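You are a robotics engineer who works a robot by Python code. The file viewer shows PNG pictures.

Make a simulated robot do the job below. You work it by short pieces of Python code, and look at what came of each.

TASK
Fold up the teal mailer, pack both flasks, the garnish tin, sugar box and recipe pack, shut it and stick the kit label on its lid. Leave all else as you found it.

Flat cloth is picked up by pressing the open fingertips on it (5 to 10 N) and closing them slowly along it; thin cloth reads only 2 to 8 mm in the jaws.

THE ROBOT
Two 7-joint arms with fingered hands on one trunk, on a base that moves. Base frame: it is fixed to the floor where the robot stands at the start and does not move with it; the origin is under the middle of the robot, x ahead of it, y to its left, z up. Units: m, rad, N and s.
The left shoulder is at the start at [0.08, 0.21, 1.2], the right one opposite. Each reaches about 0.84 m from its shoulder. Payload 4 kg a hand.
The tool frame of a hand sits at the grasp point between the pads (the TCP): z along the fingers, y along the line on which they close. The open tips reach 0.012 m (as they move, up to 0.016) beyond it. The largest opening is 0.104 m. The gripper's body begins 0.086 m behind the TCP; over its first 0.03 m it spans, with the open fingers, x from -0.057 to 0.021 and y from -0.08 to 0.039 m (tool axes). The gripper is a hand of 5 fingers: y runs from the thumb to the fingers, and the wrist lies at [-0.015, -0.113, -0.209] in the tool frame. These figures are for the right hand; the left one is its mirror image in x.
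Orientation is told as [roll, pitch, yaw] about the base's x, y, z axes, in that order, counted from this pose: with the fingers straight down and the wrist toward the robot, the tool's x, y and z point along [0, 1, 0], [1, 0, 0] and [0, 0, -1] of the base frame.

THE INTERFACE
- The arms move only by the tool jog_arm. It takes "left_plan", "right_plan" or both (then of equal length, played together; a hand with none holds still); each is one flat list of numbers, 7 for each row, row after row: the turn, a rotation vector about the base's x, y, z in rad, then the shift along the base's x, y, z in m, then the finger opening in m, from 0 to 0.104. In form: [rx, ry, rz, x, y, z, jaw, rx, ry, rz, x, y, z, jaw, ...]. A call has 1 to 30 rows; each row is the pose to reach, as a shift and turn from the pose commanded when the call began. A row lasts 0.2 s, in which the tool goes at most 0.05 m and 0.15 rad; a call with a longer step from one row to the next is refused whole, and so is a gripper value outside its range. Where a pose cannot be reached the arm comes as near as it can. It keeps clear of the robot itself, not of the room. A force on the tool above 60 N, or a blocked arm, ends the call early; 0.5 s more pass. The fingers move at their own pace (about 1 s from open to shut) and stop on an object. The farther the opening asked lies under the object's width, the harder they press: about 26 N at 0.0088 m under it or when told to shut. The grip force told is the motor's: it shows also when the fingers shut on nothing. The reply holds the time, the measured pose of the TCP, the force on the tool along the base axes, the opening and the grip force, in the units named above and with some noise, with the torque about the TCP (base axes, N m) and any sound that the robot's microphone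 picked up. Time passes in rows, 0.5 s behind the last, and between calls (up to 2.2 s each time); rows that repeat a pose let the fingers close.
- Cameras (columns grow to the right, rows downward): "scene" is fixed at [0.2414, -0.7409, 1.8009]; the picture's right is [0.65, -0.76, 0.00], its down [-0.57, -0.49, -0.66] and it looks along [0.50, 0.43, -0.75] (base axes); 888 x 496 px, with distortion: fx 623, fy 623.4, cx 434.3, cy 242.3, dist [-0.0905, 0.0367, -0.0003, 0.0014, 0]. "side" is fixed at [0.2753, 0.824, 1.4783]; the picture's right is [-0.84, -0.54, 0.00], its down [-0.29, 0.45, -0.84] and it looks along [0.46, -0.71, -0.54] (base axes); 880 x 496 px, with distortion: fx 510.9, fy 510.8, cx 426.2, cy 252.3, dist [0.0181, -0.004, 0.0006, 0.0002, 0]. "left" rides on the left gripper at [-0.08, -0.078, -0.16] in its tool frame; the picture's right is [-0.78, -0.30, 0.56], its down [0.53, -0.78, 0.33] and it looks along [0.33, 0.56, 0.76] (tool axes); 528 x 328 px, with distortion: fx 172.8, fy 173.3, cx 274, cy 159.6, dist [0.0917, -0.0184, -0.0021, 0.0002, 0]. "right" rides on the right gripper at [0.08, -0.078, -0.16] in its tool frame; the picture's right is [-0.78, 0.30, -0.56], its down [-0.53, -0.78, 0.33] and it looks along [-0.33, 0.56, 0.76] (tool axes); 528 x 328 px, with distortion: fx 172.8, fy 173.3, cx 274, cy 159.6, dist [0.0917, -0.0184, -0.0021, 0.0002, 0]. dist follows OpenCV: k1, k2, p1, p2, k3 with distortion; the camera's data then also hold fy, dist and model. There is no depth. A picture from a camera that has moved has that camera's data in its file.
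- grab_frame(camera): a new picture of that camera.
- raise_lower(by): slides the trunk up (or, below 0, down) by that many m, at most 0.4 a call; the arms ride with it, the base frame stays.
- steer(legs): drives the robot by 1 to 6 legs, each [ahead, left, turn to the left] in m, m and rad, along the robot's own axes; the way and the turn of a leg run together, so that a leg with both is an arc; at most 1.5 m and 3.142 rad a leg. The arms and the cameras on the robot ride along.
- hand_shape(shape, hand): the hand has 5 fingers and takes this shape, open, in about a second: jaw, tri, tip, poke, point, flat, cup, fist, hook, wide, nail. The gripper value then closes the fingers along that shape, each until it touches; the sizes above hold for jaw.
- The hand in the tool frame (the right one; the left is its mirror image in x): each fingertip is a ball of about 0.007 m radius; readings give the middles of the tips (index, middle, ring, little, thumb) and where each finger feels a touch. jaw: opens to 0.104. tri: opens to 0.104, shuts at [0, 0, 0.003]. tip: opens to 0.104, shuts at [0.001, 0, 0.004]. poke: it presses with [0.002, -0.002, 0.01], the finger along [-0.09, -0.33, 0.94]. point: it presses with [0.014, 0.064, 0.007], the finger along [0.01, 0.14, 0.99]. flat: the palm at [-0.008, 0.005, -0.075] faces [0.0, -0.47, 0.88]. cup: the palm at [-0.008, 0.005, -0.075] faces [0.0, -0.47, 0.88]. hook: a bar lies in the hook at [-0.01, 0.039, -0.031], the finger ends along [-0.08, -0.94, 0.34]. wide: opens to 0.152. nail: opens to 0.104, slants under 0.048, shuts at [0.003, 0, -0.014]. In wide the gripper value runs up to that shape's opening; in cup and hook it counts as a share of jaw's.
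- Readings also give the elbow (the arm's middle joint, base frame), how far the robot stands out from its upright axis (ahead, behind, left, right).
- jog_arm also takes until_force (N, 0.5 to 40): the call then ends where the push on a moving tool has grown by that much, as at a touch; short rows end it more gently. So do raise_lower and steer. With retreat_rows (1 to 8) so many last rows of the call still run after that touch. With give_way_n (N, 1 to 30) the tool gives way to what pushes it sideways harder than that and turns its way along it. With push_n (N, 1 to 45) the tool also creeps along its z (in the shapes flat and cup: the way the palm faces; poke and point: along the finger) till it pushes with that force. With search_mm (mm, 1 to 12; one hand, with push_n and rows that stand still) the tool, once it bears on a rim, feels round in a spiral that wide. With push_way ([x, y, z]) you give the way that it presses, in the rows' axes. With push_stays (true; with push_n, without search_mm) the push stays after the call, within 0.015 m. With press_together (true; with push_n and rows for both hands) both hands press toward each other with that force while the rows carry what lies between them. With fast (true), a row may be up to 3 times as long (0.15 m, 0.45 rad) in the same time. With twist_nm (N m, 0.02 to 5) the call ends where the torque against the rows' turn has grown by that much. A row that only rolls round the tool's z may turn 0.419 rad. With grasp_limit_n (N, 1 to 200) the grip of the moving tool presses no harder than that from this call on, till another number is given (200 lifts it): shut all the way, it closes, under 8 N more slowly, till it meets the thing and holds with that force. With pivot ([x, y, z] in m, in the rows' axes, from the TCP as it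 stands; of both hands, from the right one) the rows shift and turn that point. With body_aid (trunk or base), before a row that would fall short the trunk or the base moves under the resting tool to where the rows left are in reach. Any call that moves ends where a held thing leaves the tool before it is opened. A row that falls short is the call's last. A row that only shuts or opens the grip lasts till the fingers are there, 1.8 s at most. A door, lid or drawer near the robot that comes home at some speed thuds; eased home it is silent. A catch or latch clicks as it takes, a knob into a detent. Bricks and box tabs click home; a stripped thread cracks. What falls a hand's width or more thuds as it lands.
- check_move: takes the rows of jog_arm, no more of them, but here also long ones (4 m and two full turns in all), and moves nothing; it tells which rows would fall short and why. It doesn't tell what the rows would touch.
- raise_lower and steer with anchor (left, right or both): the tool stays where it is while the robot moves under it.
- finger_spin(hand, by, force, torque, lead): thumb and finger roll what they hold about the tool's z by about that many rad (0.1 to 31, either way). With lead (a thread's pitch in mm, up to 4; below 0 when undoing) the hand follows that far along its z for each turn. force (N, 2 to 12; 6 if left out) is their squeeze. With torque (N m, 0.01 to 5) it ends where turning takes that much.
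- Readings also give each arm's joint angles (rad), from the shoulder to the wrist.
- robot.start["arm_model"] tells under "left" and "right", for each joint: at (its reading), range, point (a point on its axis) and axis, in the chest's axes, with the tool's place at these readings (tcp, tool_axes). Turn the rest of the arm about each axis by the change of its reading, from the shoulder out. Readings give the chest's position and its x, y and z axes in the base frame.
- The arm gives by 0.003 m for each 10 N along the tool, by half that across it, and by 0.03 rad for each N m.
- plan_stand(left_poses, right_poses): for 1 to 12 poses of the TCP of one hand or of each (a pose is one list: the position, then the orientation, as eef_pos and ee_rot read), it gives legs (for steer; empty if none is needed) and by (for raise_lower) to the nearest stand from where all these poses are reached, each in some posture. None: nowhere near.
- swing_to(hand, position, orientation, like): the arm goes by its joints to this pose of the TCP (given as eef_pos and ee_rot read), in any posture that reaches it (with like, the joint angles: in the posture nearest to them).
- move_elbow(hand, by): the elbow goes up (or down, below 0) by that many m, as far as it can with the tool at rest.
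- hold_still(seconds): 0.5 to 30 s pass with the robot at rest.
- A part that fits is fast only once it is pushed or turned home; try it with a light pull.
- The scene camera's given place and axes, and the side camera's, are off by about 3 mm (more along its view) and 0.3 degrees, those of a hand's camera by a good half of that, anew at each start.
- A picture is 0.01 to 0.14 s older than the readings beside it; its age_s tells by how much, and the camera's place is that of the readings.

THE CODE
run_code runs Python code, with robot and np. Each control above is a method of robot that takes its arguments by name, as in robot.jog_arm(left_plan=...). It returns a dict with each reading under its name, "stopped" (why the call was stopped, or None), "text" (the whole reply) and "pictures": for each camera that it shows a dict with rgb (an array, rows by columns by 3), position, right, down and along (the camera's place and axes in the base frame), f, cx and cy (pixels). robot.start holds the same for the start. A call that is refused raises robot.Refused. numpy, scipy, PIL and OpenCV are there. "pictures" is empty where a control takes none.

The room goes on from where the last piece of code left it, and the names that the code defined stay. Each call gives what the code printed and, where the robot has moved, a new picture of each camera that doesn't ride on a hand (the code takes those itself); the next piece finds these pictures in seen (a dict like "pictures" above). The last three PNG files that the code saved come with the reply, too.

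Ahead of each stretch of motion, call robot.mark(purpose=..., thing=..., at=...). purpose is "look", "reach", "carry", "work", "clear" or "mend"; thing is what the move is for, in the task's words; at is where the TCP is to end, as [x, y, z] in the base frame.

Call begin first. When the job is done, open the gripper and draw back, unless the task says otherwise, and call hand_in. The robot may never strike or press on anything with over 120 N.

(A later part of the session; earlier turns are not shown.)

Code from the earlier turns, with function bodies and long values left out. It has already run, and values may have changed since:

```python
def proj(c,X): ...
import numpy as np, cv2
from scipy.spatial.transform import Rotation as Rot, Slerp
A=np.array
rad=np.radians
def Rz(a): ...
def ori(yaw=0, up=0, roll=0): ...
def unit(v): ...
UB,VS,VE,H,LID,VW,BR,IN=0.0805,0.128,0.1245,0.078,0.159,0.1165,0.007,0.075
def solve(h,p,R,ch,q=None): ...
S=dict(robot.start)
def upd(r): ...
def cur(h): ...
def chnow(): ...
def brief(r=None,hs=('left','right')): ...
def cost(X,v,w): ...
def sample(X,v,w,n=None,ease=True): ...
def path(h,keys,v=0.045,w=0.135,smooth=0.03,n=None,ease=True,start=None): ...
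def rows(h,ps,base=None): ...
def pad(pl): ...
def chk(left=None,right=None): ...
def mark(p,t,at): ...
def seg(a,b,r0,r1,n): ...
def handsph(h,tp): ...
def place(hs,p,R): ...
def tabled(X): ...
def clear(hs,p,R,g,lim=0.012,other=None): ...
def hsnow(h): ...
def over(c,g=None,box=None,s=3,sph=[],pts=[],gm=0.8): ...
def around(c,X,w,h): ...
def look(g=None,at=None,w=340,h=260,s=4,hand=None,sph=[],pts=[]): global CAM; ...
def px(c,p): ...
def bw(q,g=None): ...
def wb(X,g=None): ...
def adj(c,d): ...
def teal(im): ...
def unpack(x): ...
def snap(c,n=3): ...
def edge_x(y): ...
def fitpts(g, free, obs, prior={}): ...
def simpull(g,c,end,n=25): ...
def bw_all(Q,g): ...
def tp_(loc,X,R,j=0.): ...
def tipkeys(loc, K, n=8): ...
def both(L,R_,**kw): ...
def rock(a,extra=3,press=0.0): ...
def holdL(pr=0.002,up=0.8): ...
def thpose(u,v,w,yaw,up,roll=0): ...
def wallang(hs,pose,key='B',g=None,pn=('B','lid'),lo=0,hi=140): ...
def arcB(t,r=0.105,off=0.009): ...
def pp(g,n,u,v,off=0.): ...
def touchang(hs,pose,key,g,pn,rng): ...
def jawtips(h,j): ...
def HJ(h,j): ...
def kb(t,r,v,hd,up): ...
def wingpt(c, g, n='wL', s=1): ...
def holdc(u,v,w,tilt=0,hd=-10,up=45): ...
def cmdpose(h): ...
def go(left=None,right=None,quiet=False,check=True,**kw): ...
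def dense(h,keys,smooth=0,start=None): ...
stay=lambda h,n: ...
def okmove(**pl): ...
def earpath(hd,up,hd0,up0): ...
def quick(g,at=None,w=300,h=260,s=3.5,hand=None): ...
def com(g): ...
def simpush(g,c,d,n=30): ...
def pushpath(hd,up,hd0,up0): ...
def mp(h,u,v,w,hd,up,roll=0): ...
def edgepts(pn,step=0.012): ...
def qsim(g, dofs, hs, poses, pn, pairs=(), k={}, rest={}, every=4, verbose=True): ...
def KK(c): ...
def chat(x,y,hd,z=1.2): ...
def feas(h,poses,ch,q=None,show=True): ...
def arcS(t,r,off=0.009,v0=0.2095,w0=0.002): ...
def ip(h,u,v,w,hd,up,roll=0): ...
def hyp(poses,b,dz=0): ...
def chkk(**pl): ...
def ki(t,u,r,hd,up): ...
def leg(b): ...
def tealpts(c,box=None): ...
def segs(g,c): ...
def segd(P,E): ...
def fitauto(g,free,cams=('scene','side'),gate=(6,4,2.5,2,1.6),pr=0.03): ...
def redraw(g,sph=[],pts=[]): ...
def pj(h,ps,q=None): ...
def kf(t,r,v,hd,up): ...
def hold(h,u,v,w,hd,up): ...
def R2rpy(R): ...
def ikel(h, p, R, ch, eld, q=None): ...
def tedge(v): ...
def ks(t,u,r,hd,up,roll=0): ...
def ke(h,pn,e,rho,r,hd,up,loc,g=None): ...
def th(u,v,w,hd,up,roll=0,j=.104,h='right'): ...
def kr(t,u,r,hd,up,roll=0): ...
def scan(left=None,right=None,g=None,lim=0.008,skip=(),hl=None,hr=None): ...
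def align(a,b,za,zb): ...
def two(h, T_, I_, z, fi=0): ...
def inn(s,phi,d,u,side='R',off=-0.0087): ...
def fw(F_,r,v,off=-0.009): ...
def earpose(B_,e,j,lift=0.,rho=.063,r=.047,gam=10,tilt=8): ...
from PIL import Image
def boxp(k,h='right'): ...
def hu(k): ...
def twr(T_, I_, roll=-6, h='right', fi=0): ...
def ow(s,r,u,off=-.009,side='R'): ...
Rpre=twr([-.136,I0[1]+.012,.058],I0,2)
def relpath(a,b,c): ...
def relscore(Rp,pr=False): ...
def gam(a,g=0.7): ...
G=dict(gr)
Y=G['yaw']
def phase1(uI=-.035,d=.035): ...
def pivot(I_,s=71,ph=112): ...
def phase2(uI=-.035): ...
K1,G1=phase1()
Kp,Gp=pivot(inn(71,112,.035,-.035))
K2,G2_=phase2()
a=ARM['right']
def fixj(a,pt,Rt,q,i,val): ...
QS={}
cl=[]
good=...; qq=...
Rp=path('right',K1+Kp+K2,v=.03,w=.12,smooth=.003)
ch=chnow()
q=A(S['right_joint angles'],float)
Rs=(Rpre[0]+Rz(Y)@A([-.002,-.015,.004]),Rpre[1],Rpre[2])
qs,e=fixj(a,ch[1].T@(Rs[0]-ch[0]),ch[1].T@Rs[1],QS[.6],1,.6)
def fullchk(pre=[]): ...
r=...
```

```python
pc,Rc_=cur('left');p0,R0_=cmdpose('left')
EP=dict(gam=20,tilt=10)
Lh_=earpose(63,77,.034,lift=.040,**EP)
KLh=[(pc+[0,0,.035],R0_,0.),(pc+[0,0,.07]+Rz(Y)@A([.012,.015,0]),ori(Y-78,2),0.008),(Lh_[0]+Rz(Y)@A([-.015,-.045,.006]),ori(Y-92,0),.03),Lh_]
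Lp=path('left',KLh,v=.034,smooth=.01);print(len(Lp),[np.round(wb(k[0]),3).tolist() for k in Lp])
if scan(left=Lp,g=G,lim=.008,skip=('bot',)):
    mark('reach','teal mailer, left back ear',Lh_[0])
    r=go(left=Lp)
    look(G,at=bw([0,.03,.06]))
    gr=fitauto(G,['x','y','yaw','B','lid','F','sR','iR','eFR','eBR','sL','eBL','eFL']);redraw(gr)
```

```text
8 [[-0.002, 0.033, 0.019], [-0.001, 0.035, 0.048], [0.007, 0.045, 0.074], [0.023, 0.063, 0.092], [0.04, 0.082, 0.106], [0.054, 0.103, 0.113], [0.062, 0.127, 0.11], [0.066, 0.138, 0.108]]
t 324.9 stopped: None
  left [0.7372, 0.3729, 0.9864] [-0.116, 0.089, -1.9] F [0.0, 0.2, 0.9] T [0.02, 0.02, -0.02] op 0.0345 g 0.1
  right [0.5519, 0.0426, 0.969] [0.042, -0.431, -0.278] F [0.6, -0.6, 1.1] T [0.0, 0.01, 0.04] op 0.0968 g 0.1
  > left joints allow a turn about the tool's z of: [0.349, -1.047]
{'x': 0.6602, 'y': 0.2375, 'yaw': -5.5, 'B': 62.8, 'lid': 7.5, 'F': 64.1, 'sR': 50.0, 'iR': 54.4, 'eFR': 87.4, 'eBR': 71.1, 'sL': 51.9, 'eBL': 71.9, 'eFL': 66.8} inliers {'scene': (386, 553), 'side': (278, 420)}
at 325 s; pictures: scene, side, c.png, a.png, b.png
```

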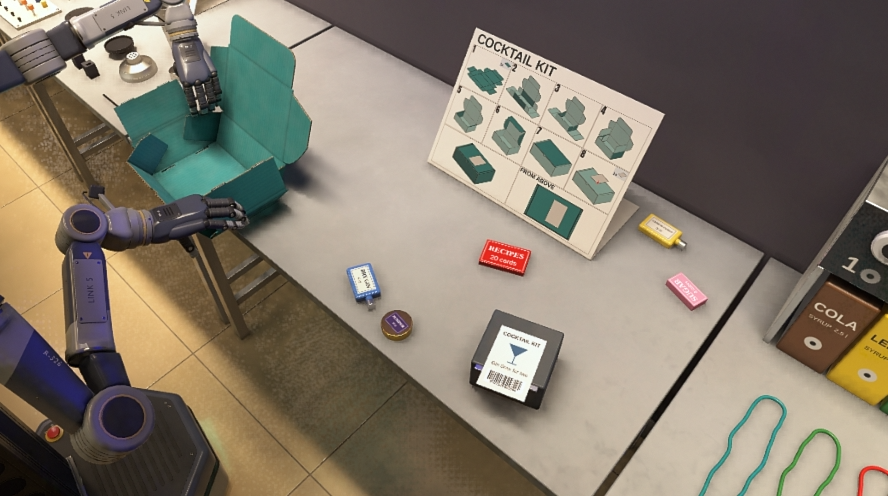

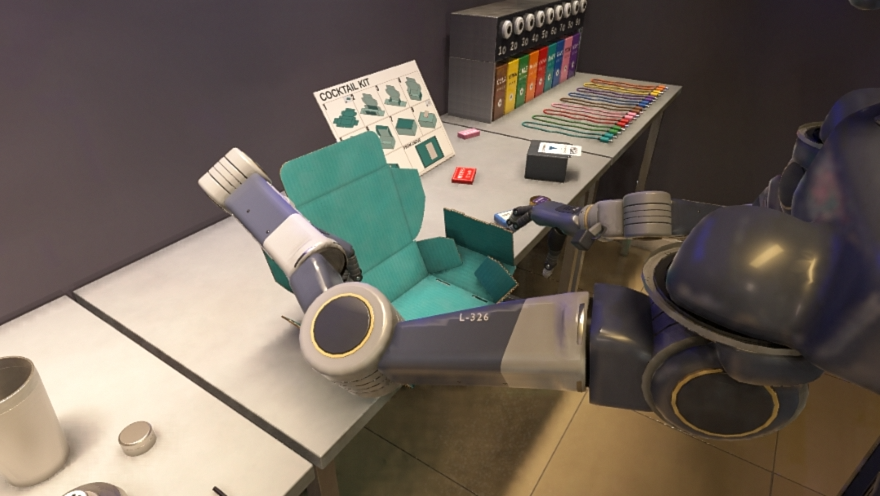

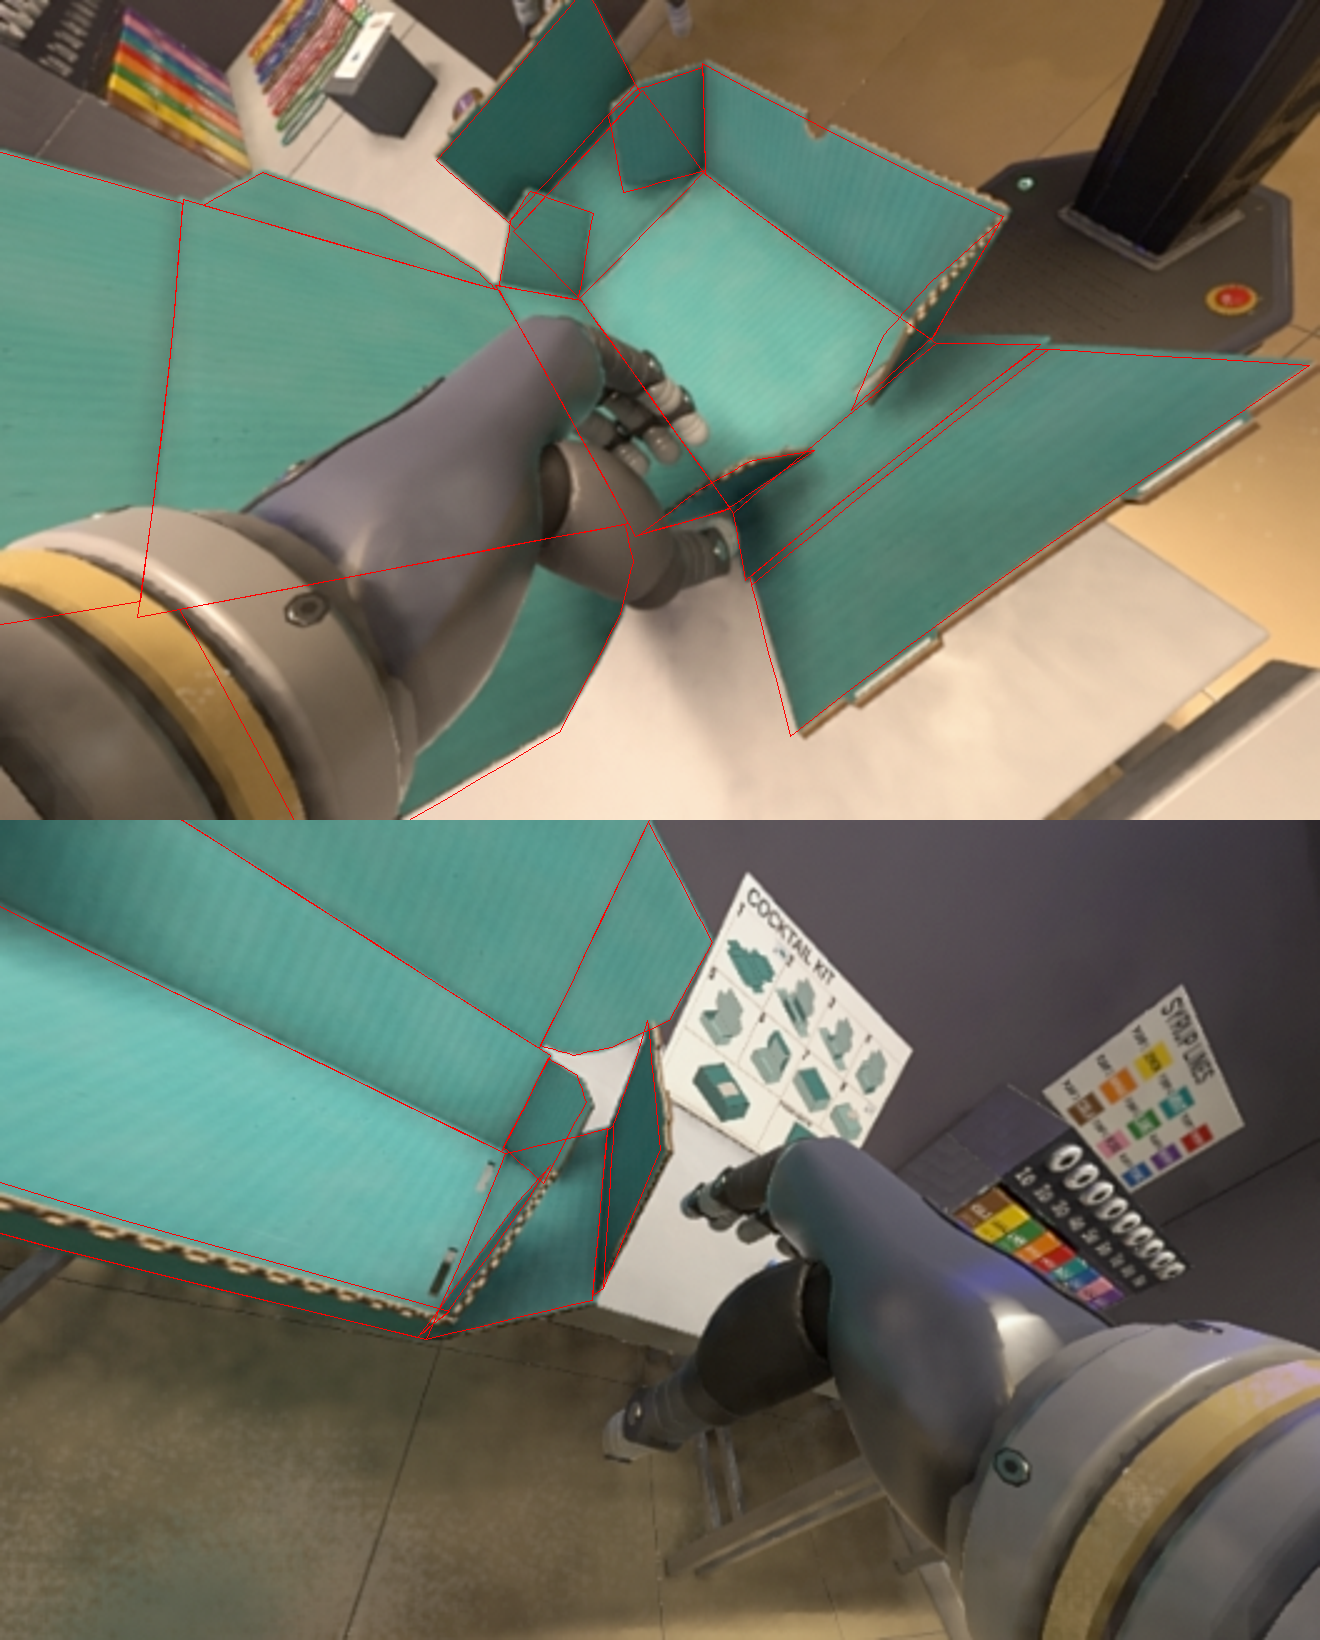

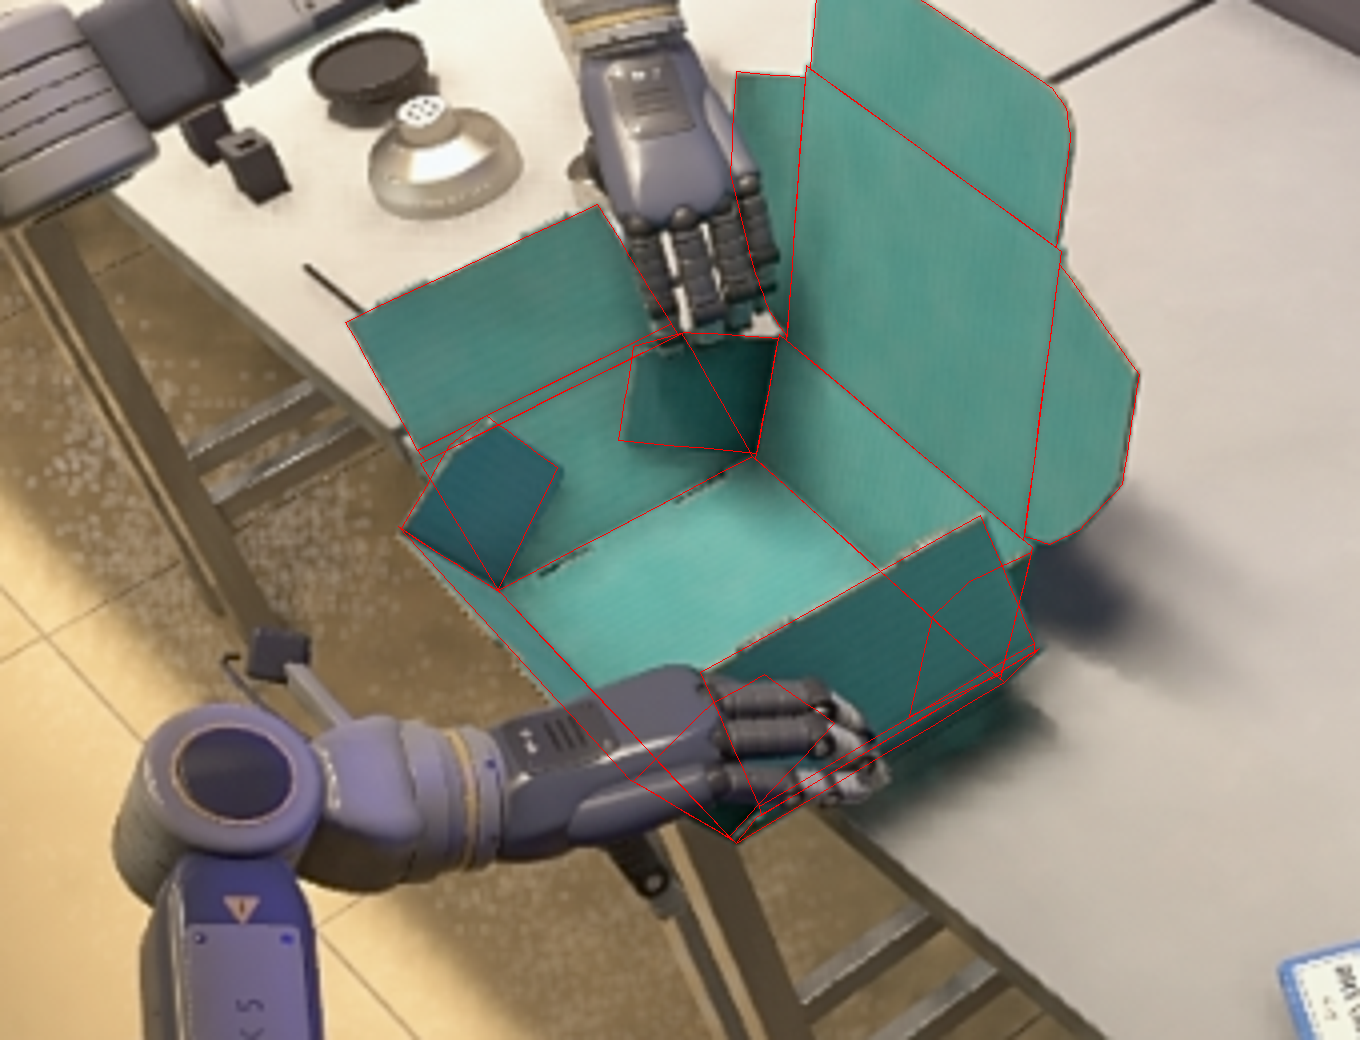

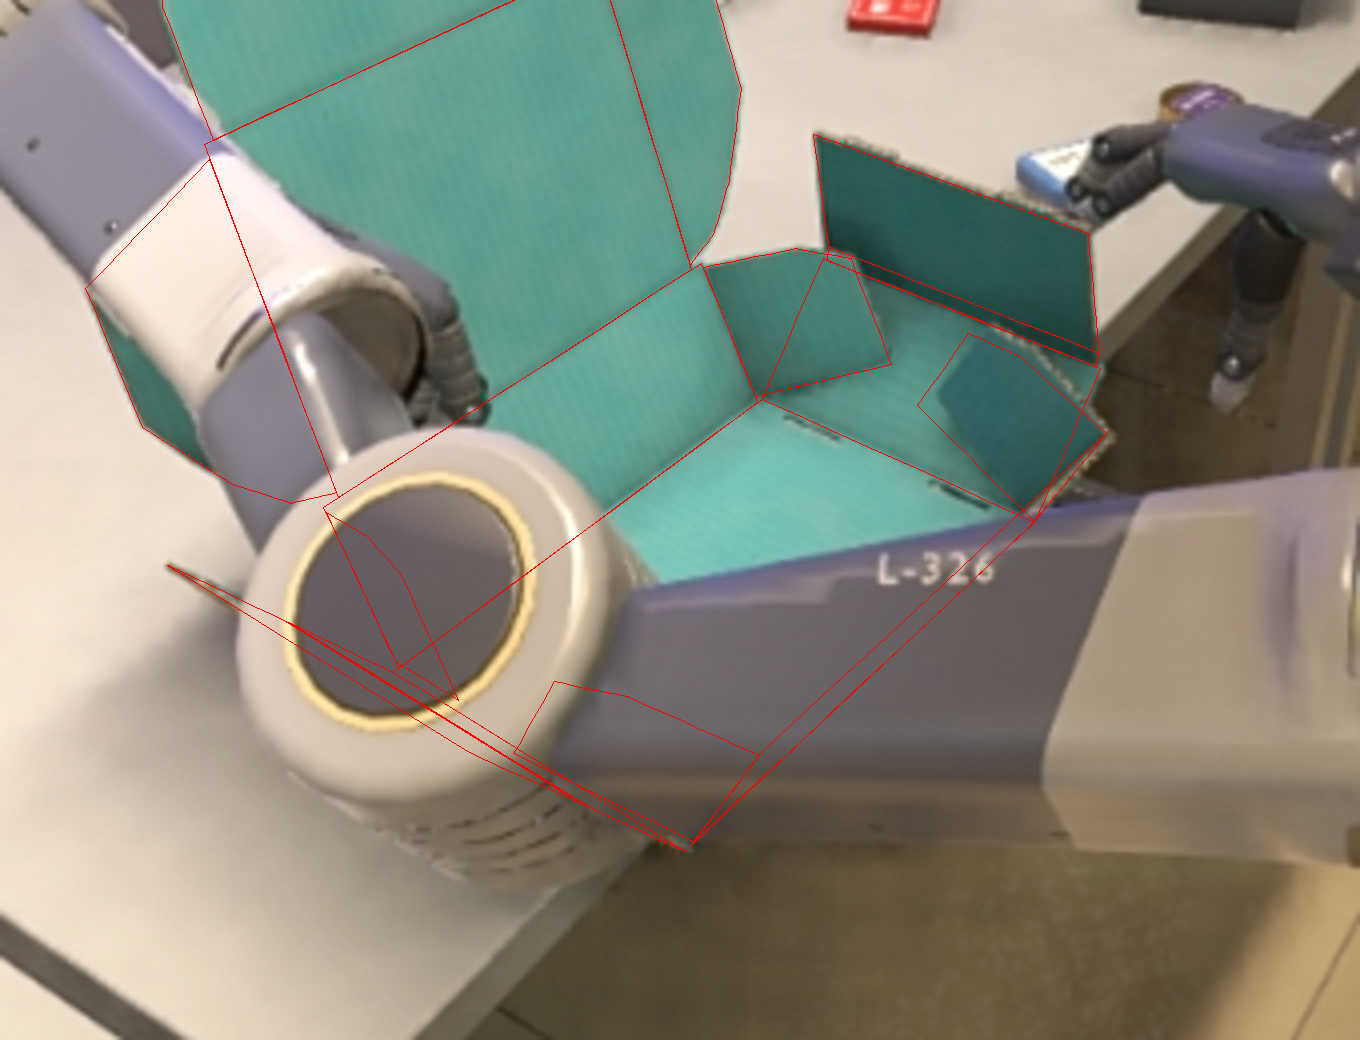

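```python
G.update(B=62.8,lid=7.5,eBL=72,eFL=62,eFR=74,sL=52);
k0=earpose(63,76,.034,**EP)
Lp=path('left',[k0],v=.02)
print(scan(left=Lp,g=G,lim=.005))
mark('reach','teal mailer, left back ear',k0[0])
r=go(left=Lp+[(k0[0],k0[1],0.)],grasp_limit_n=200)
print(S['left_touch'],S['left_fingertips'])
if not r['stopped'] and S['left_opening']<.006:
    KA=[earpose(B_,e,0.,**EP) for B_,e in ((68,80),(74,85),(80,90),(86,94),(91,96))]
    mark('work','teal mailer, back wall',KA[-1][0])
    r=go(left=path('left',KA,v=.012,w=.08,smooth=.002))
    print(S['left_touch'])
    G.update(B=91,eBL=96,eBR=88)
    look(G,at=bw([0,.03,.06]))
    gr=fitauto(G,['x','y','yaw','B','lid','F','sR','iR','sL','eBL']);redraw(gr)
```

```text
True
t 328.1 stopped: None
  left [0.7199, 0.3723, 0.953] [-0.11, 0.059, -1.901] F [-0.4, -0.9, 0.2] T [-0.03, 0.04, -0.03] op 0.0001 g 25.9
  right [0.552, 0.0424, 0.9688] [0.042, -0.431, -0.278] F [-0.9, -0.1, 0.0] T [-0.02, -0.01, -0.03] op 0.0968 g 0.1
  > left_touch: [[-0.0071, 0.0005, 0.0054], [0.0109, -0.0014, 0.004], [0.0253, -0.0034, -0.001], -, [-0.0009, -0.0043, 0.0019]]
  > left joints allow a turn about the tool's z of: [0.524, -1.047]
[[-0.0071, 0.0005, 0.0054], [0.0109, -0.0014, 0.004], [0.0253, -0.0034, -0.001], None, [-0.0009, -0.0043, 0.0019]] [[-0.0068, 0.0036, 0.0044], [0.0108, 0.0029, 0.0043], [0.0273, 0.0017, 0.0002], [0.0431, 0.0018, -0.0125], [-0.002, -0.0094, 0.0012]]
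t 330.4 stopped: None
  left [0.6884, 0.3543, 0.9307] [0.371, 0.162, -1.502] F [0.2, 0.5, 2.0] T [-0.09, 0.07, 0.02] op 0.0001 g 25.8
  right [0.5518, 0.0427, 0.969] [0.042, -0.431, -0.278] F [-0.5, 0.0, -0.6] T [0.0, 0.01, 0.02] op 0.0968 g 0.1
  > left_touch: [[-0.006, -0.0006, 0.0054], [0.0095, -0.0024, 0.0037], [0.0271, -0.0044, -0.0005], -, [-0.0003, -0.0047, 0.0022]]
  > left joints allow a turn about the tool's z of: [4.712, -0.873]
[[-0.006, -0.0006, 0.0054], [0.0095, -0.0024, 0.0037], [0.0271, -0.0044, -0.0005], None, [-0.0003, -0.0047, 0.0022]]
{'x': 0.662, 'y': 0.2444, 'yaw': -3.7, 'B': 88.6, 'lid': 8.7, 'F': 63.0, 'sR': 43.2, 'iR': 55.5, 'sL': 51.9, 'eBL': 105.9} inliers {'scene': (371, 573), 'side': (471, 806)}
at 330 s; pictures: scene, side, c.png, a.png, b.png
```

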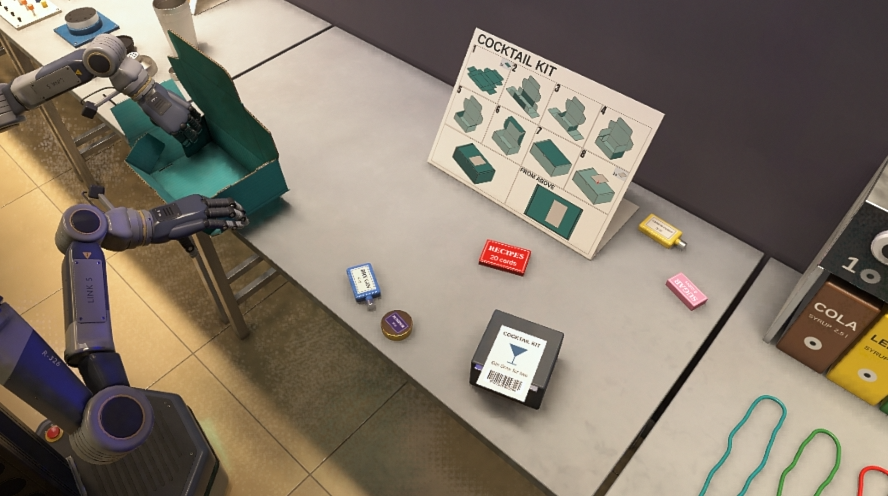

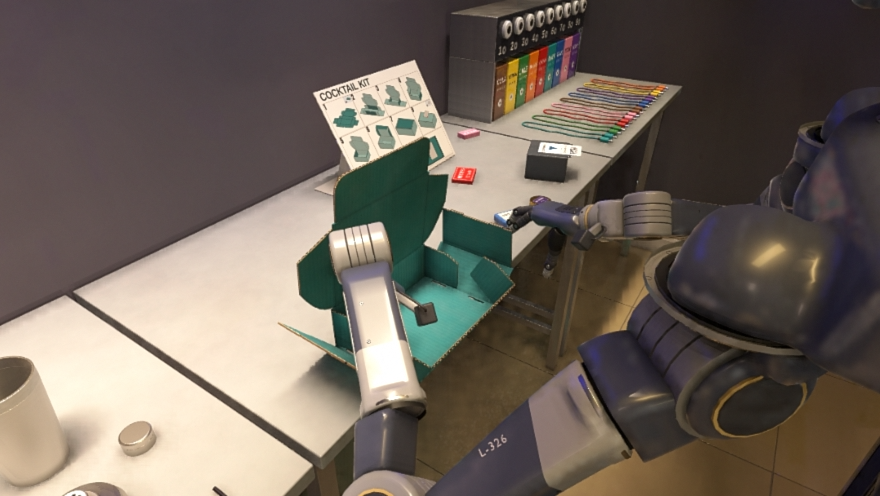

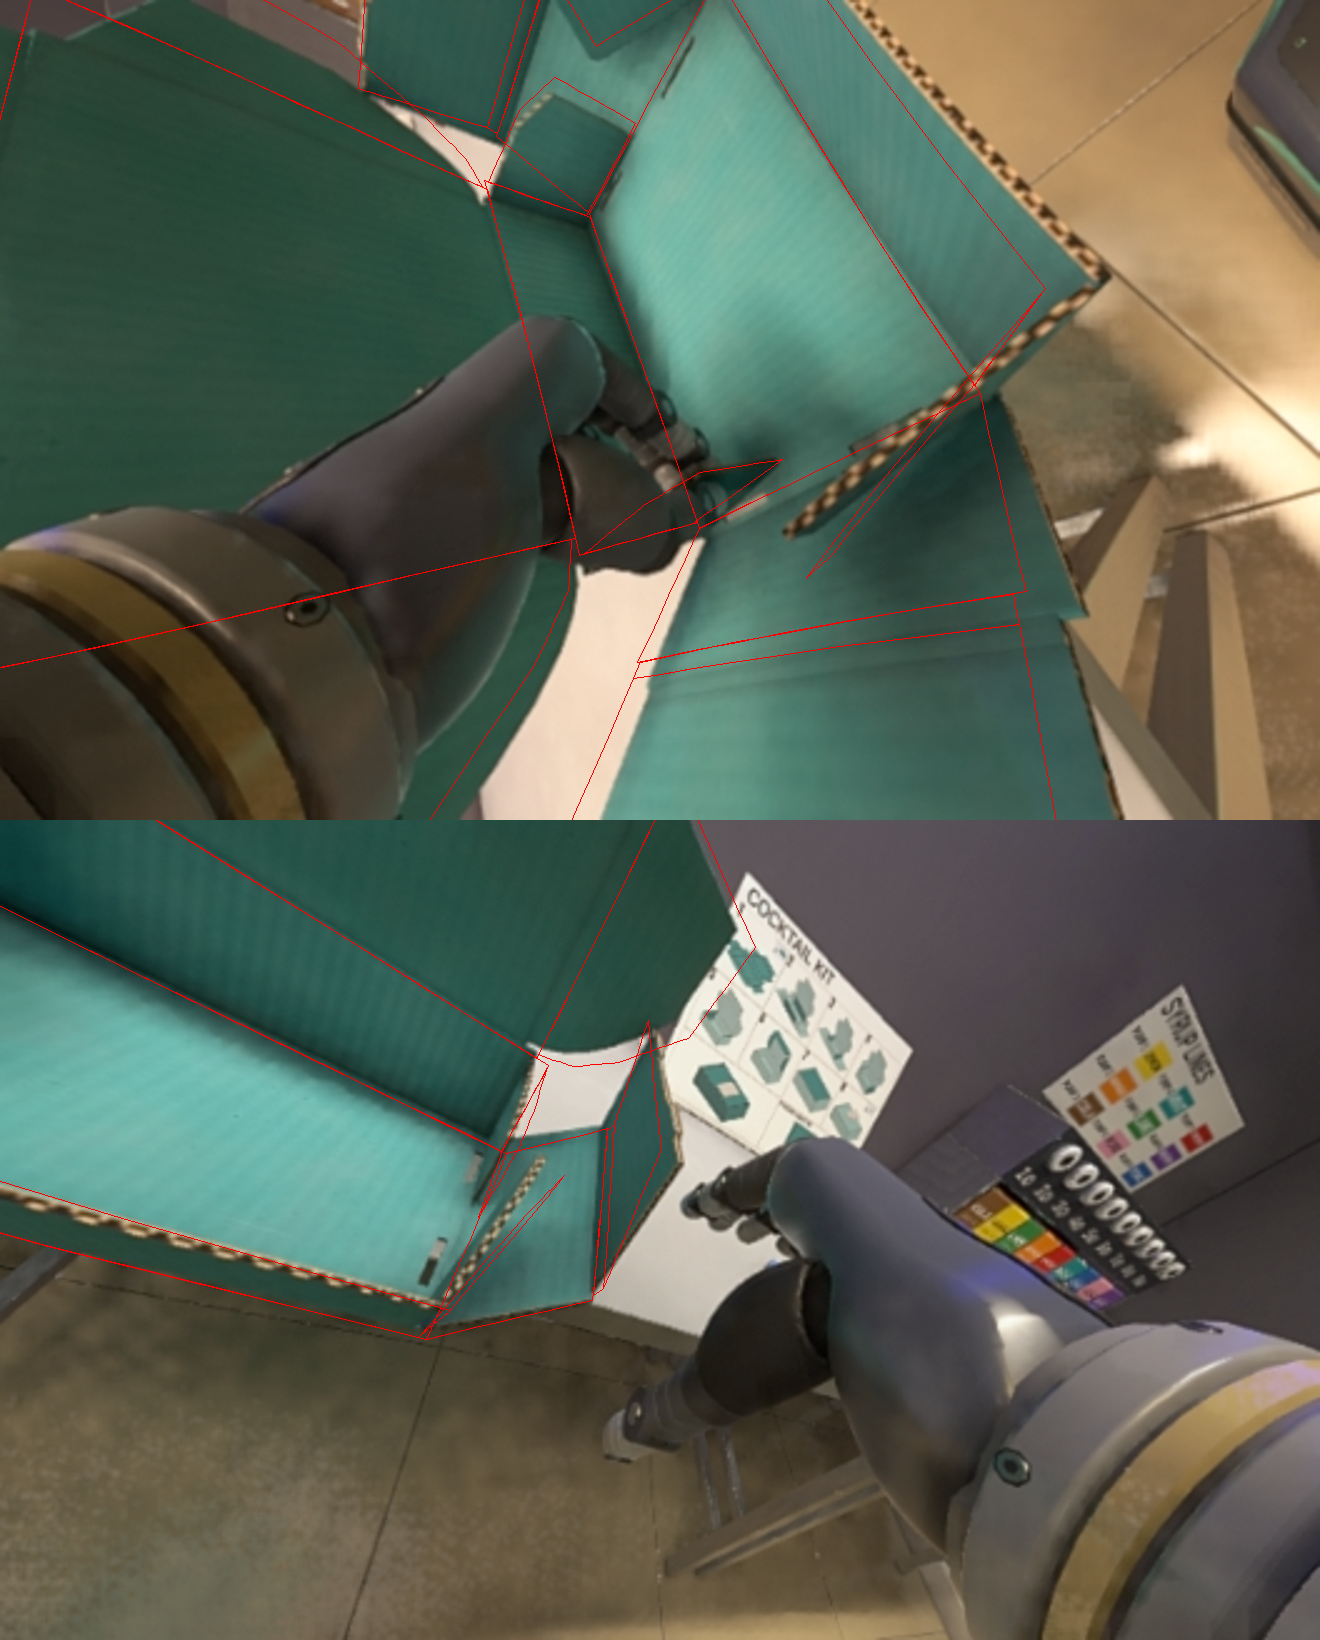

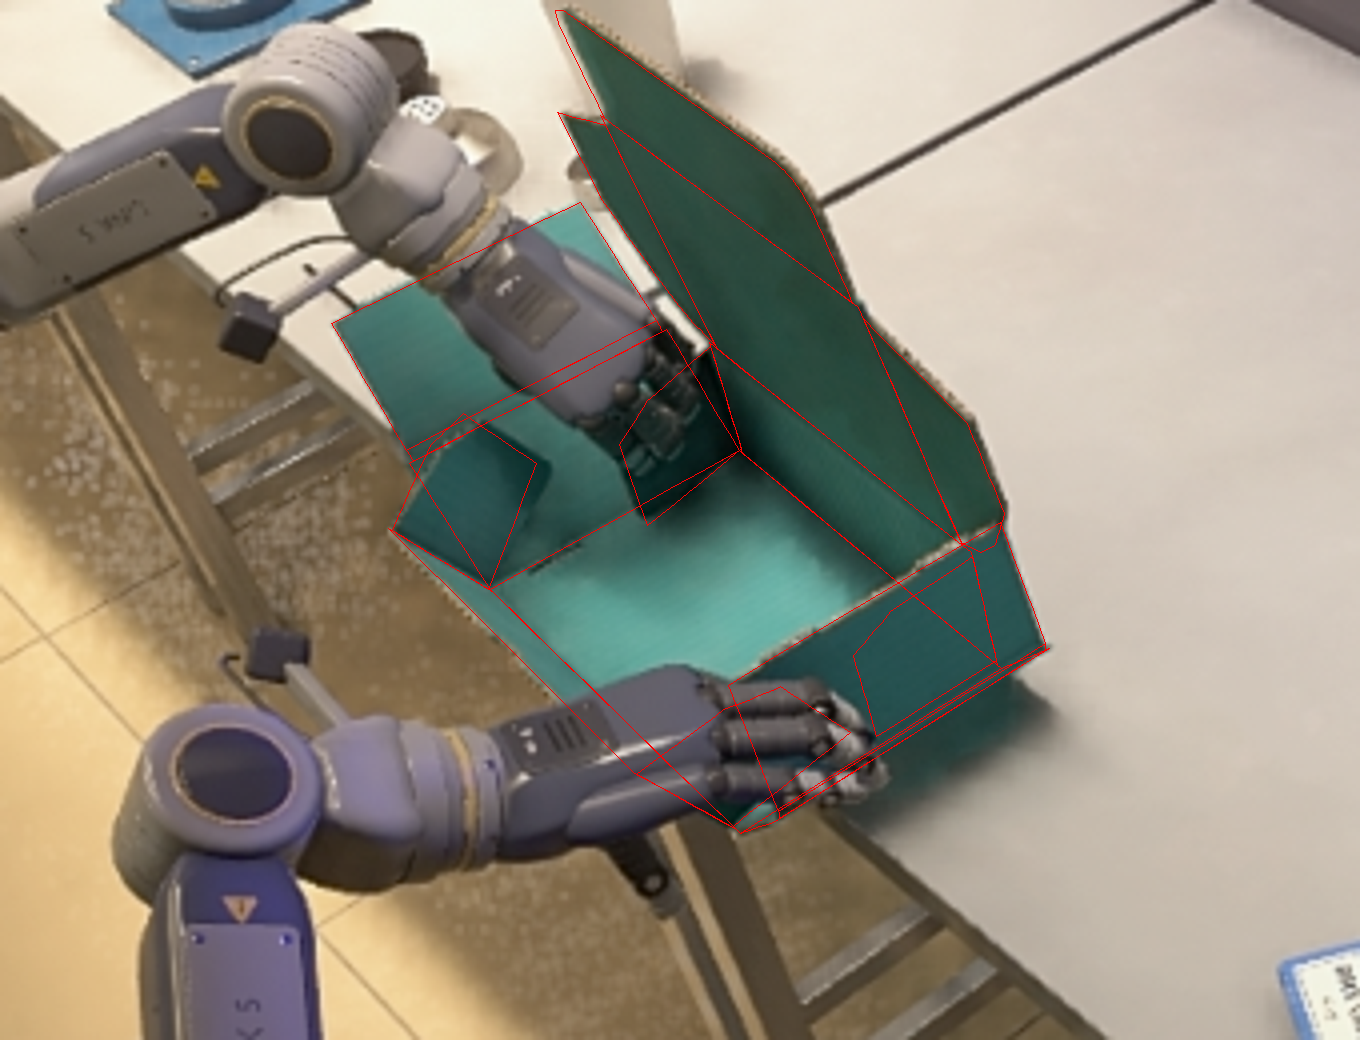

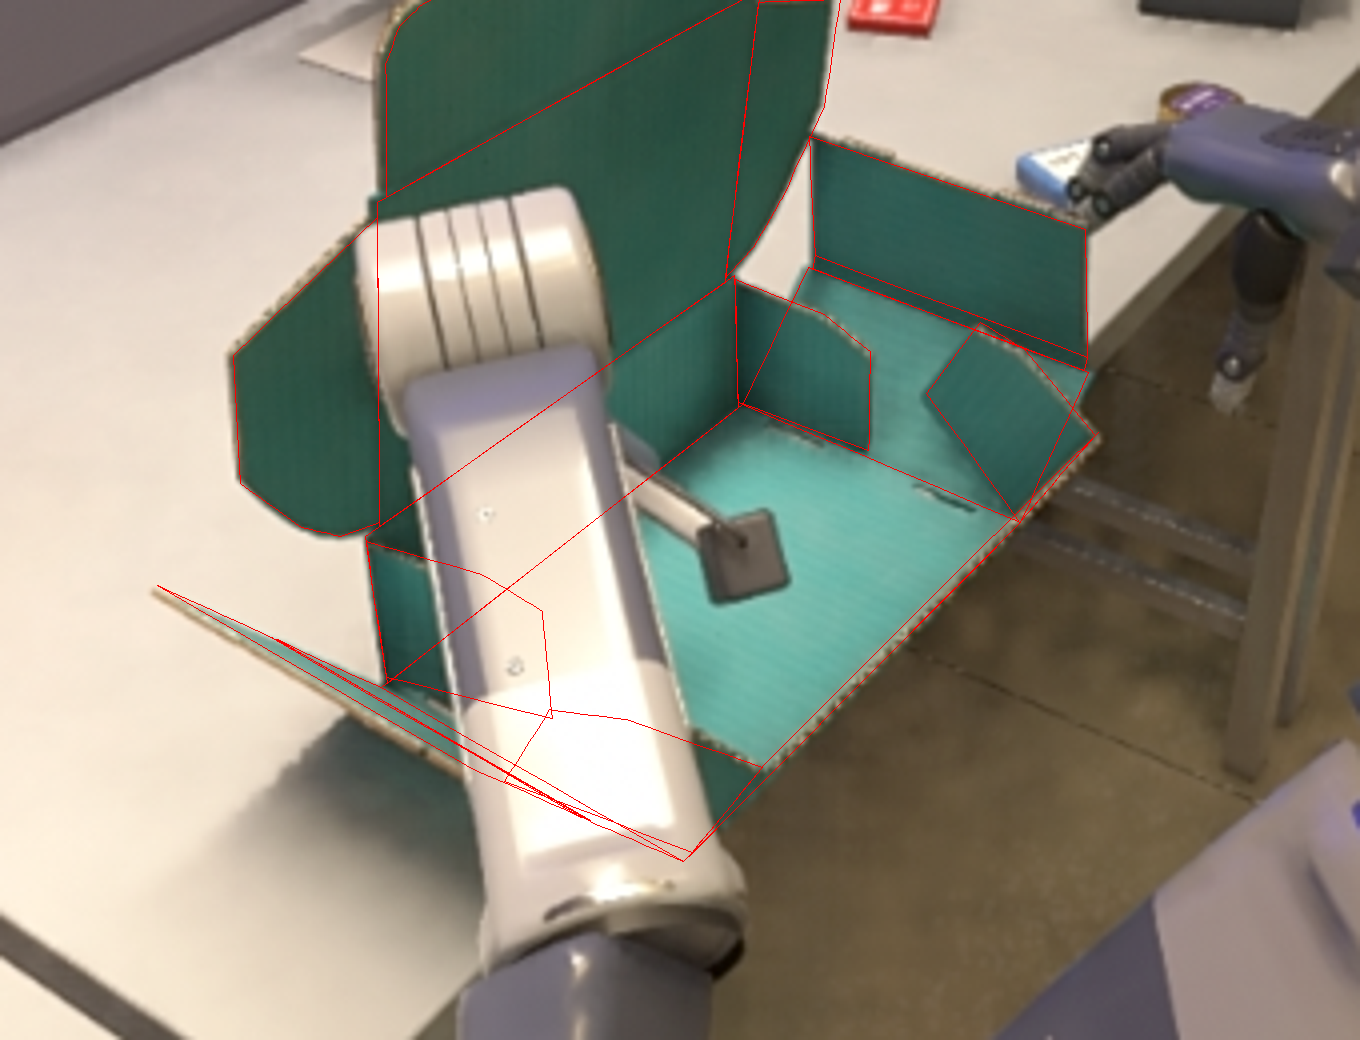

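```python
G.update({k:gr[k] for k in('x','y','yaw','B','lid','F','sR','iR','sL','eBL')});Y=G['yaw']
Xc=bw([.075,-.165,.12]);tl=[]
for c in ('scene','side','left','right'):
    cam=CAM[c];pv=proj(cam,Xc);pv=np.ravel(pv);hw=36 if c in('scene','side') else 45
    fr=np.mean([robot.grab_frame(camera=c)['pictures'][c]['rgb'].astype(float) for _ in range(4)],0).astype(np.uint8)
    im=Image.fromarray(gam(fr)).crop((int(pv[0]-hw),int(pv[1]-hw),int(pv[0]+hw),int(pv[1]+hw))).resize((720,720),Image.BICUBIC);tl.append(np.asarray(im))
Image.fromarray(np.vstack([np.hstack(tl[:2]),np.hstack(tl[2:])])).save('a.png')
print(np.round(wb(pp(G,'iR',.0755,-.288)),4),np.round(wb(pp(G,'wR',.215,-.177)),4))
```

```text
[ 0.0755 -0.1759  0.1341] [ 0.0752 -0.177   0.134 ]
at 330 s; pictures: a.png
```

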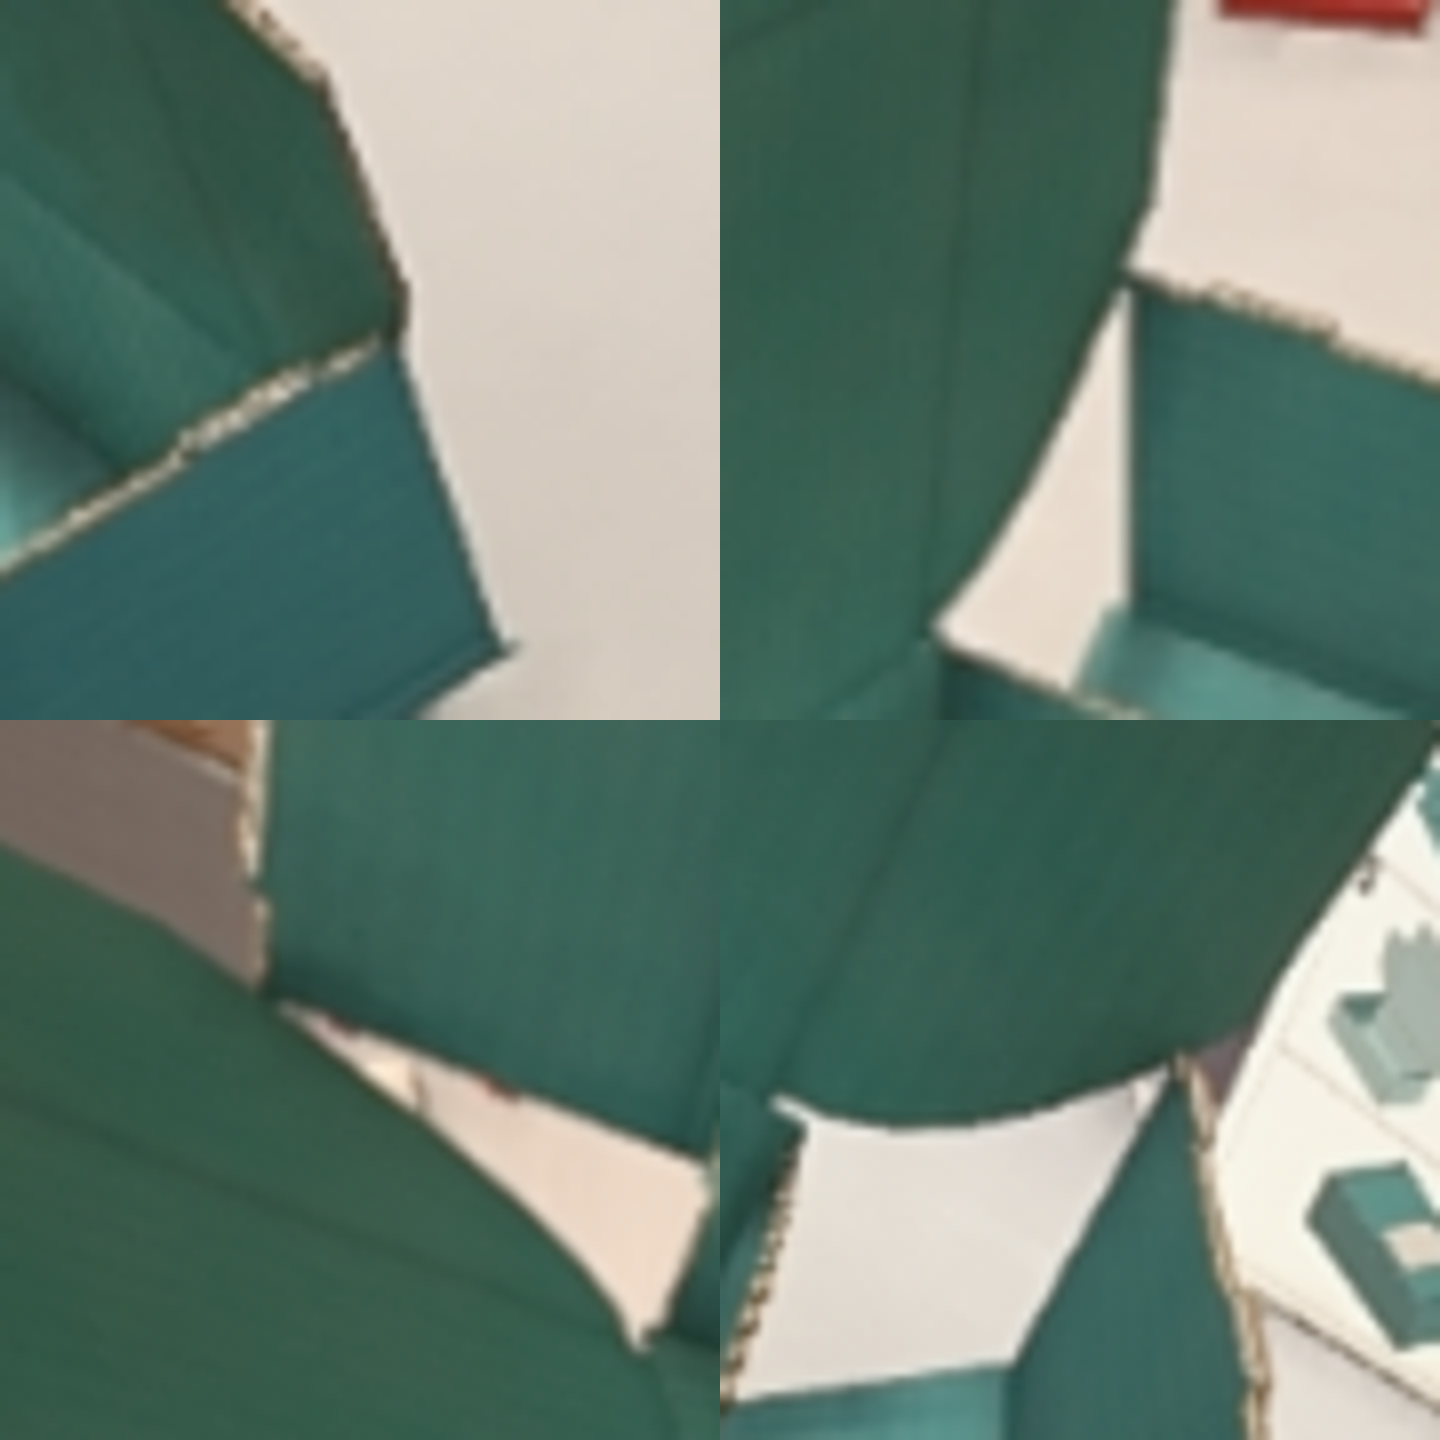

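```python
def about(k,P_,ax,ang):
    Q_=Rot.from_rotvec(unit(ax)*rad(ang)).as_matrix();return (P_+Q_@(k[0]-P_),Q_@k[1],k[2])
kc=cmdpose('left')[:2]+(0.,);vax=Rz(Y)@A([0,1.,0])
KA=[about(kc,bw([UB,0,0]),vax,t) for t in (1.5,3.5,5.5,6.)];KA=[(k[0]-[0,0,.0012*(i+1)/4],k[1],0.) for i,k in enumerate(KA)]
mark('work','teal mailer, back wall',KA[-1][0])
r=go(left=KA+[KA[-1]]*2)
G.update(B=84,sR=49)
look(G,at=bw([0,-.03,.06]))
gr=fitauto(G,['x','y','yaw','B','lid','F','sR','iR','sL']);redraw(gr)
```

```text
t 331.6 stopped: None
  left [0.6928, 0.3534, 0.9343] [0.266, 0.174, -1.521] F [0.2, -0.4, 1.7] T [-0.1, 0.0, -0.04] op 0.0001 g 25.9
  right [0.5518, 0.0426, 0.9689] [0.042, -0.431, -0.278] F [-0.5, -0.3, -0.1] T [0.01, -0.01, 0.02] op 0.0968 g 0.0
  > left_mean force: [0.52, -0.09, 1.14]
  > left_touch: [[-0.0074, -0.0005, 0.005], [0.0086, -0.0019, 0.0045], [0.027, -0.0047, 0.0005], -, [0.0003, -0.0045, 0.002]]
  > right_mean force: [-0.32, 0.15, -0.06]
  > left joints allow a turn about the tool's z of: [4.538, -0.873]
{'x': 0.6624, 'y': 0.2438, 'yaw': -3.9, 'B': 84.1, 'lid': 9.3, 'F': 63.2, 'sR': 43.5, 'iR': 55.3, 'sL': 51.8} inliers {'scene': (344, 537), 'side': (482, 783)}
at 332 s; pictures: scene, side, c.png, a.png, b.png
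```

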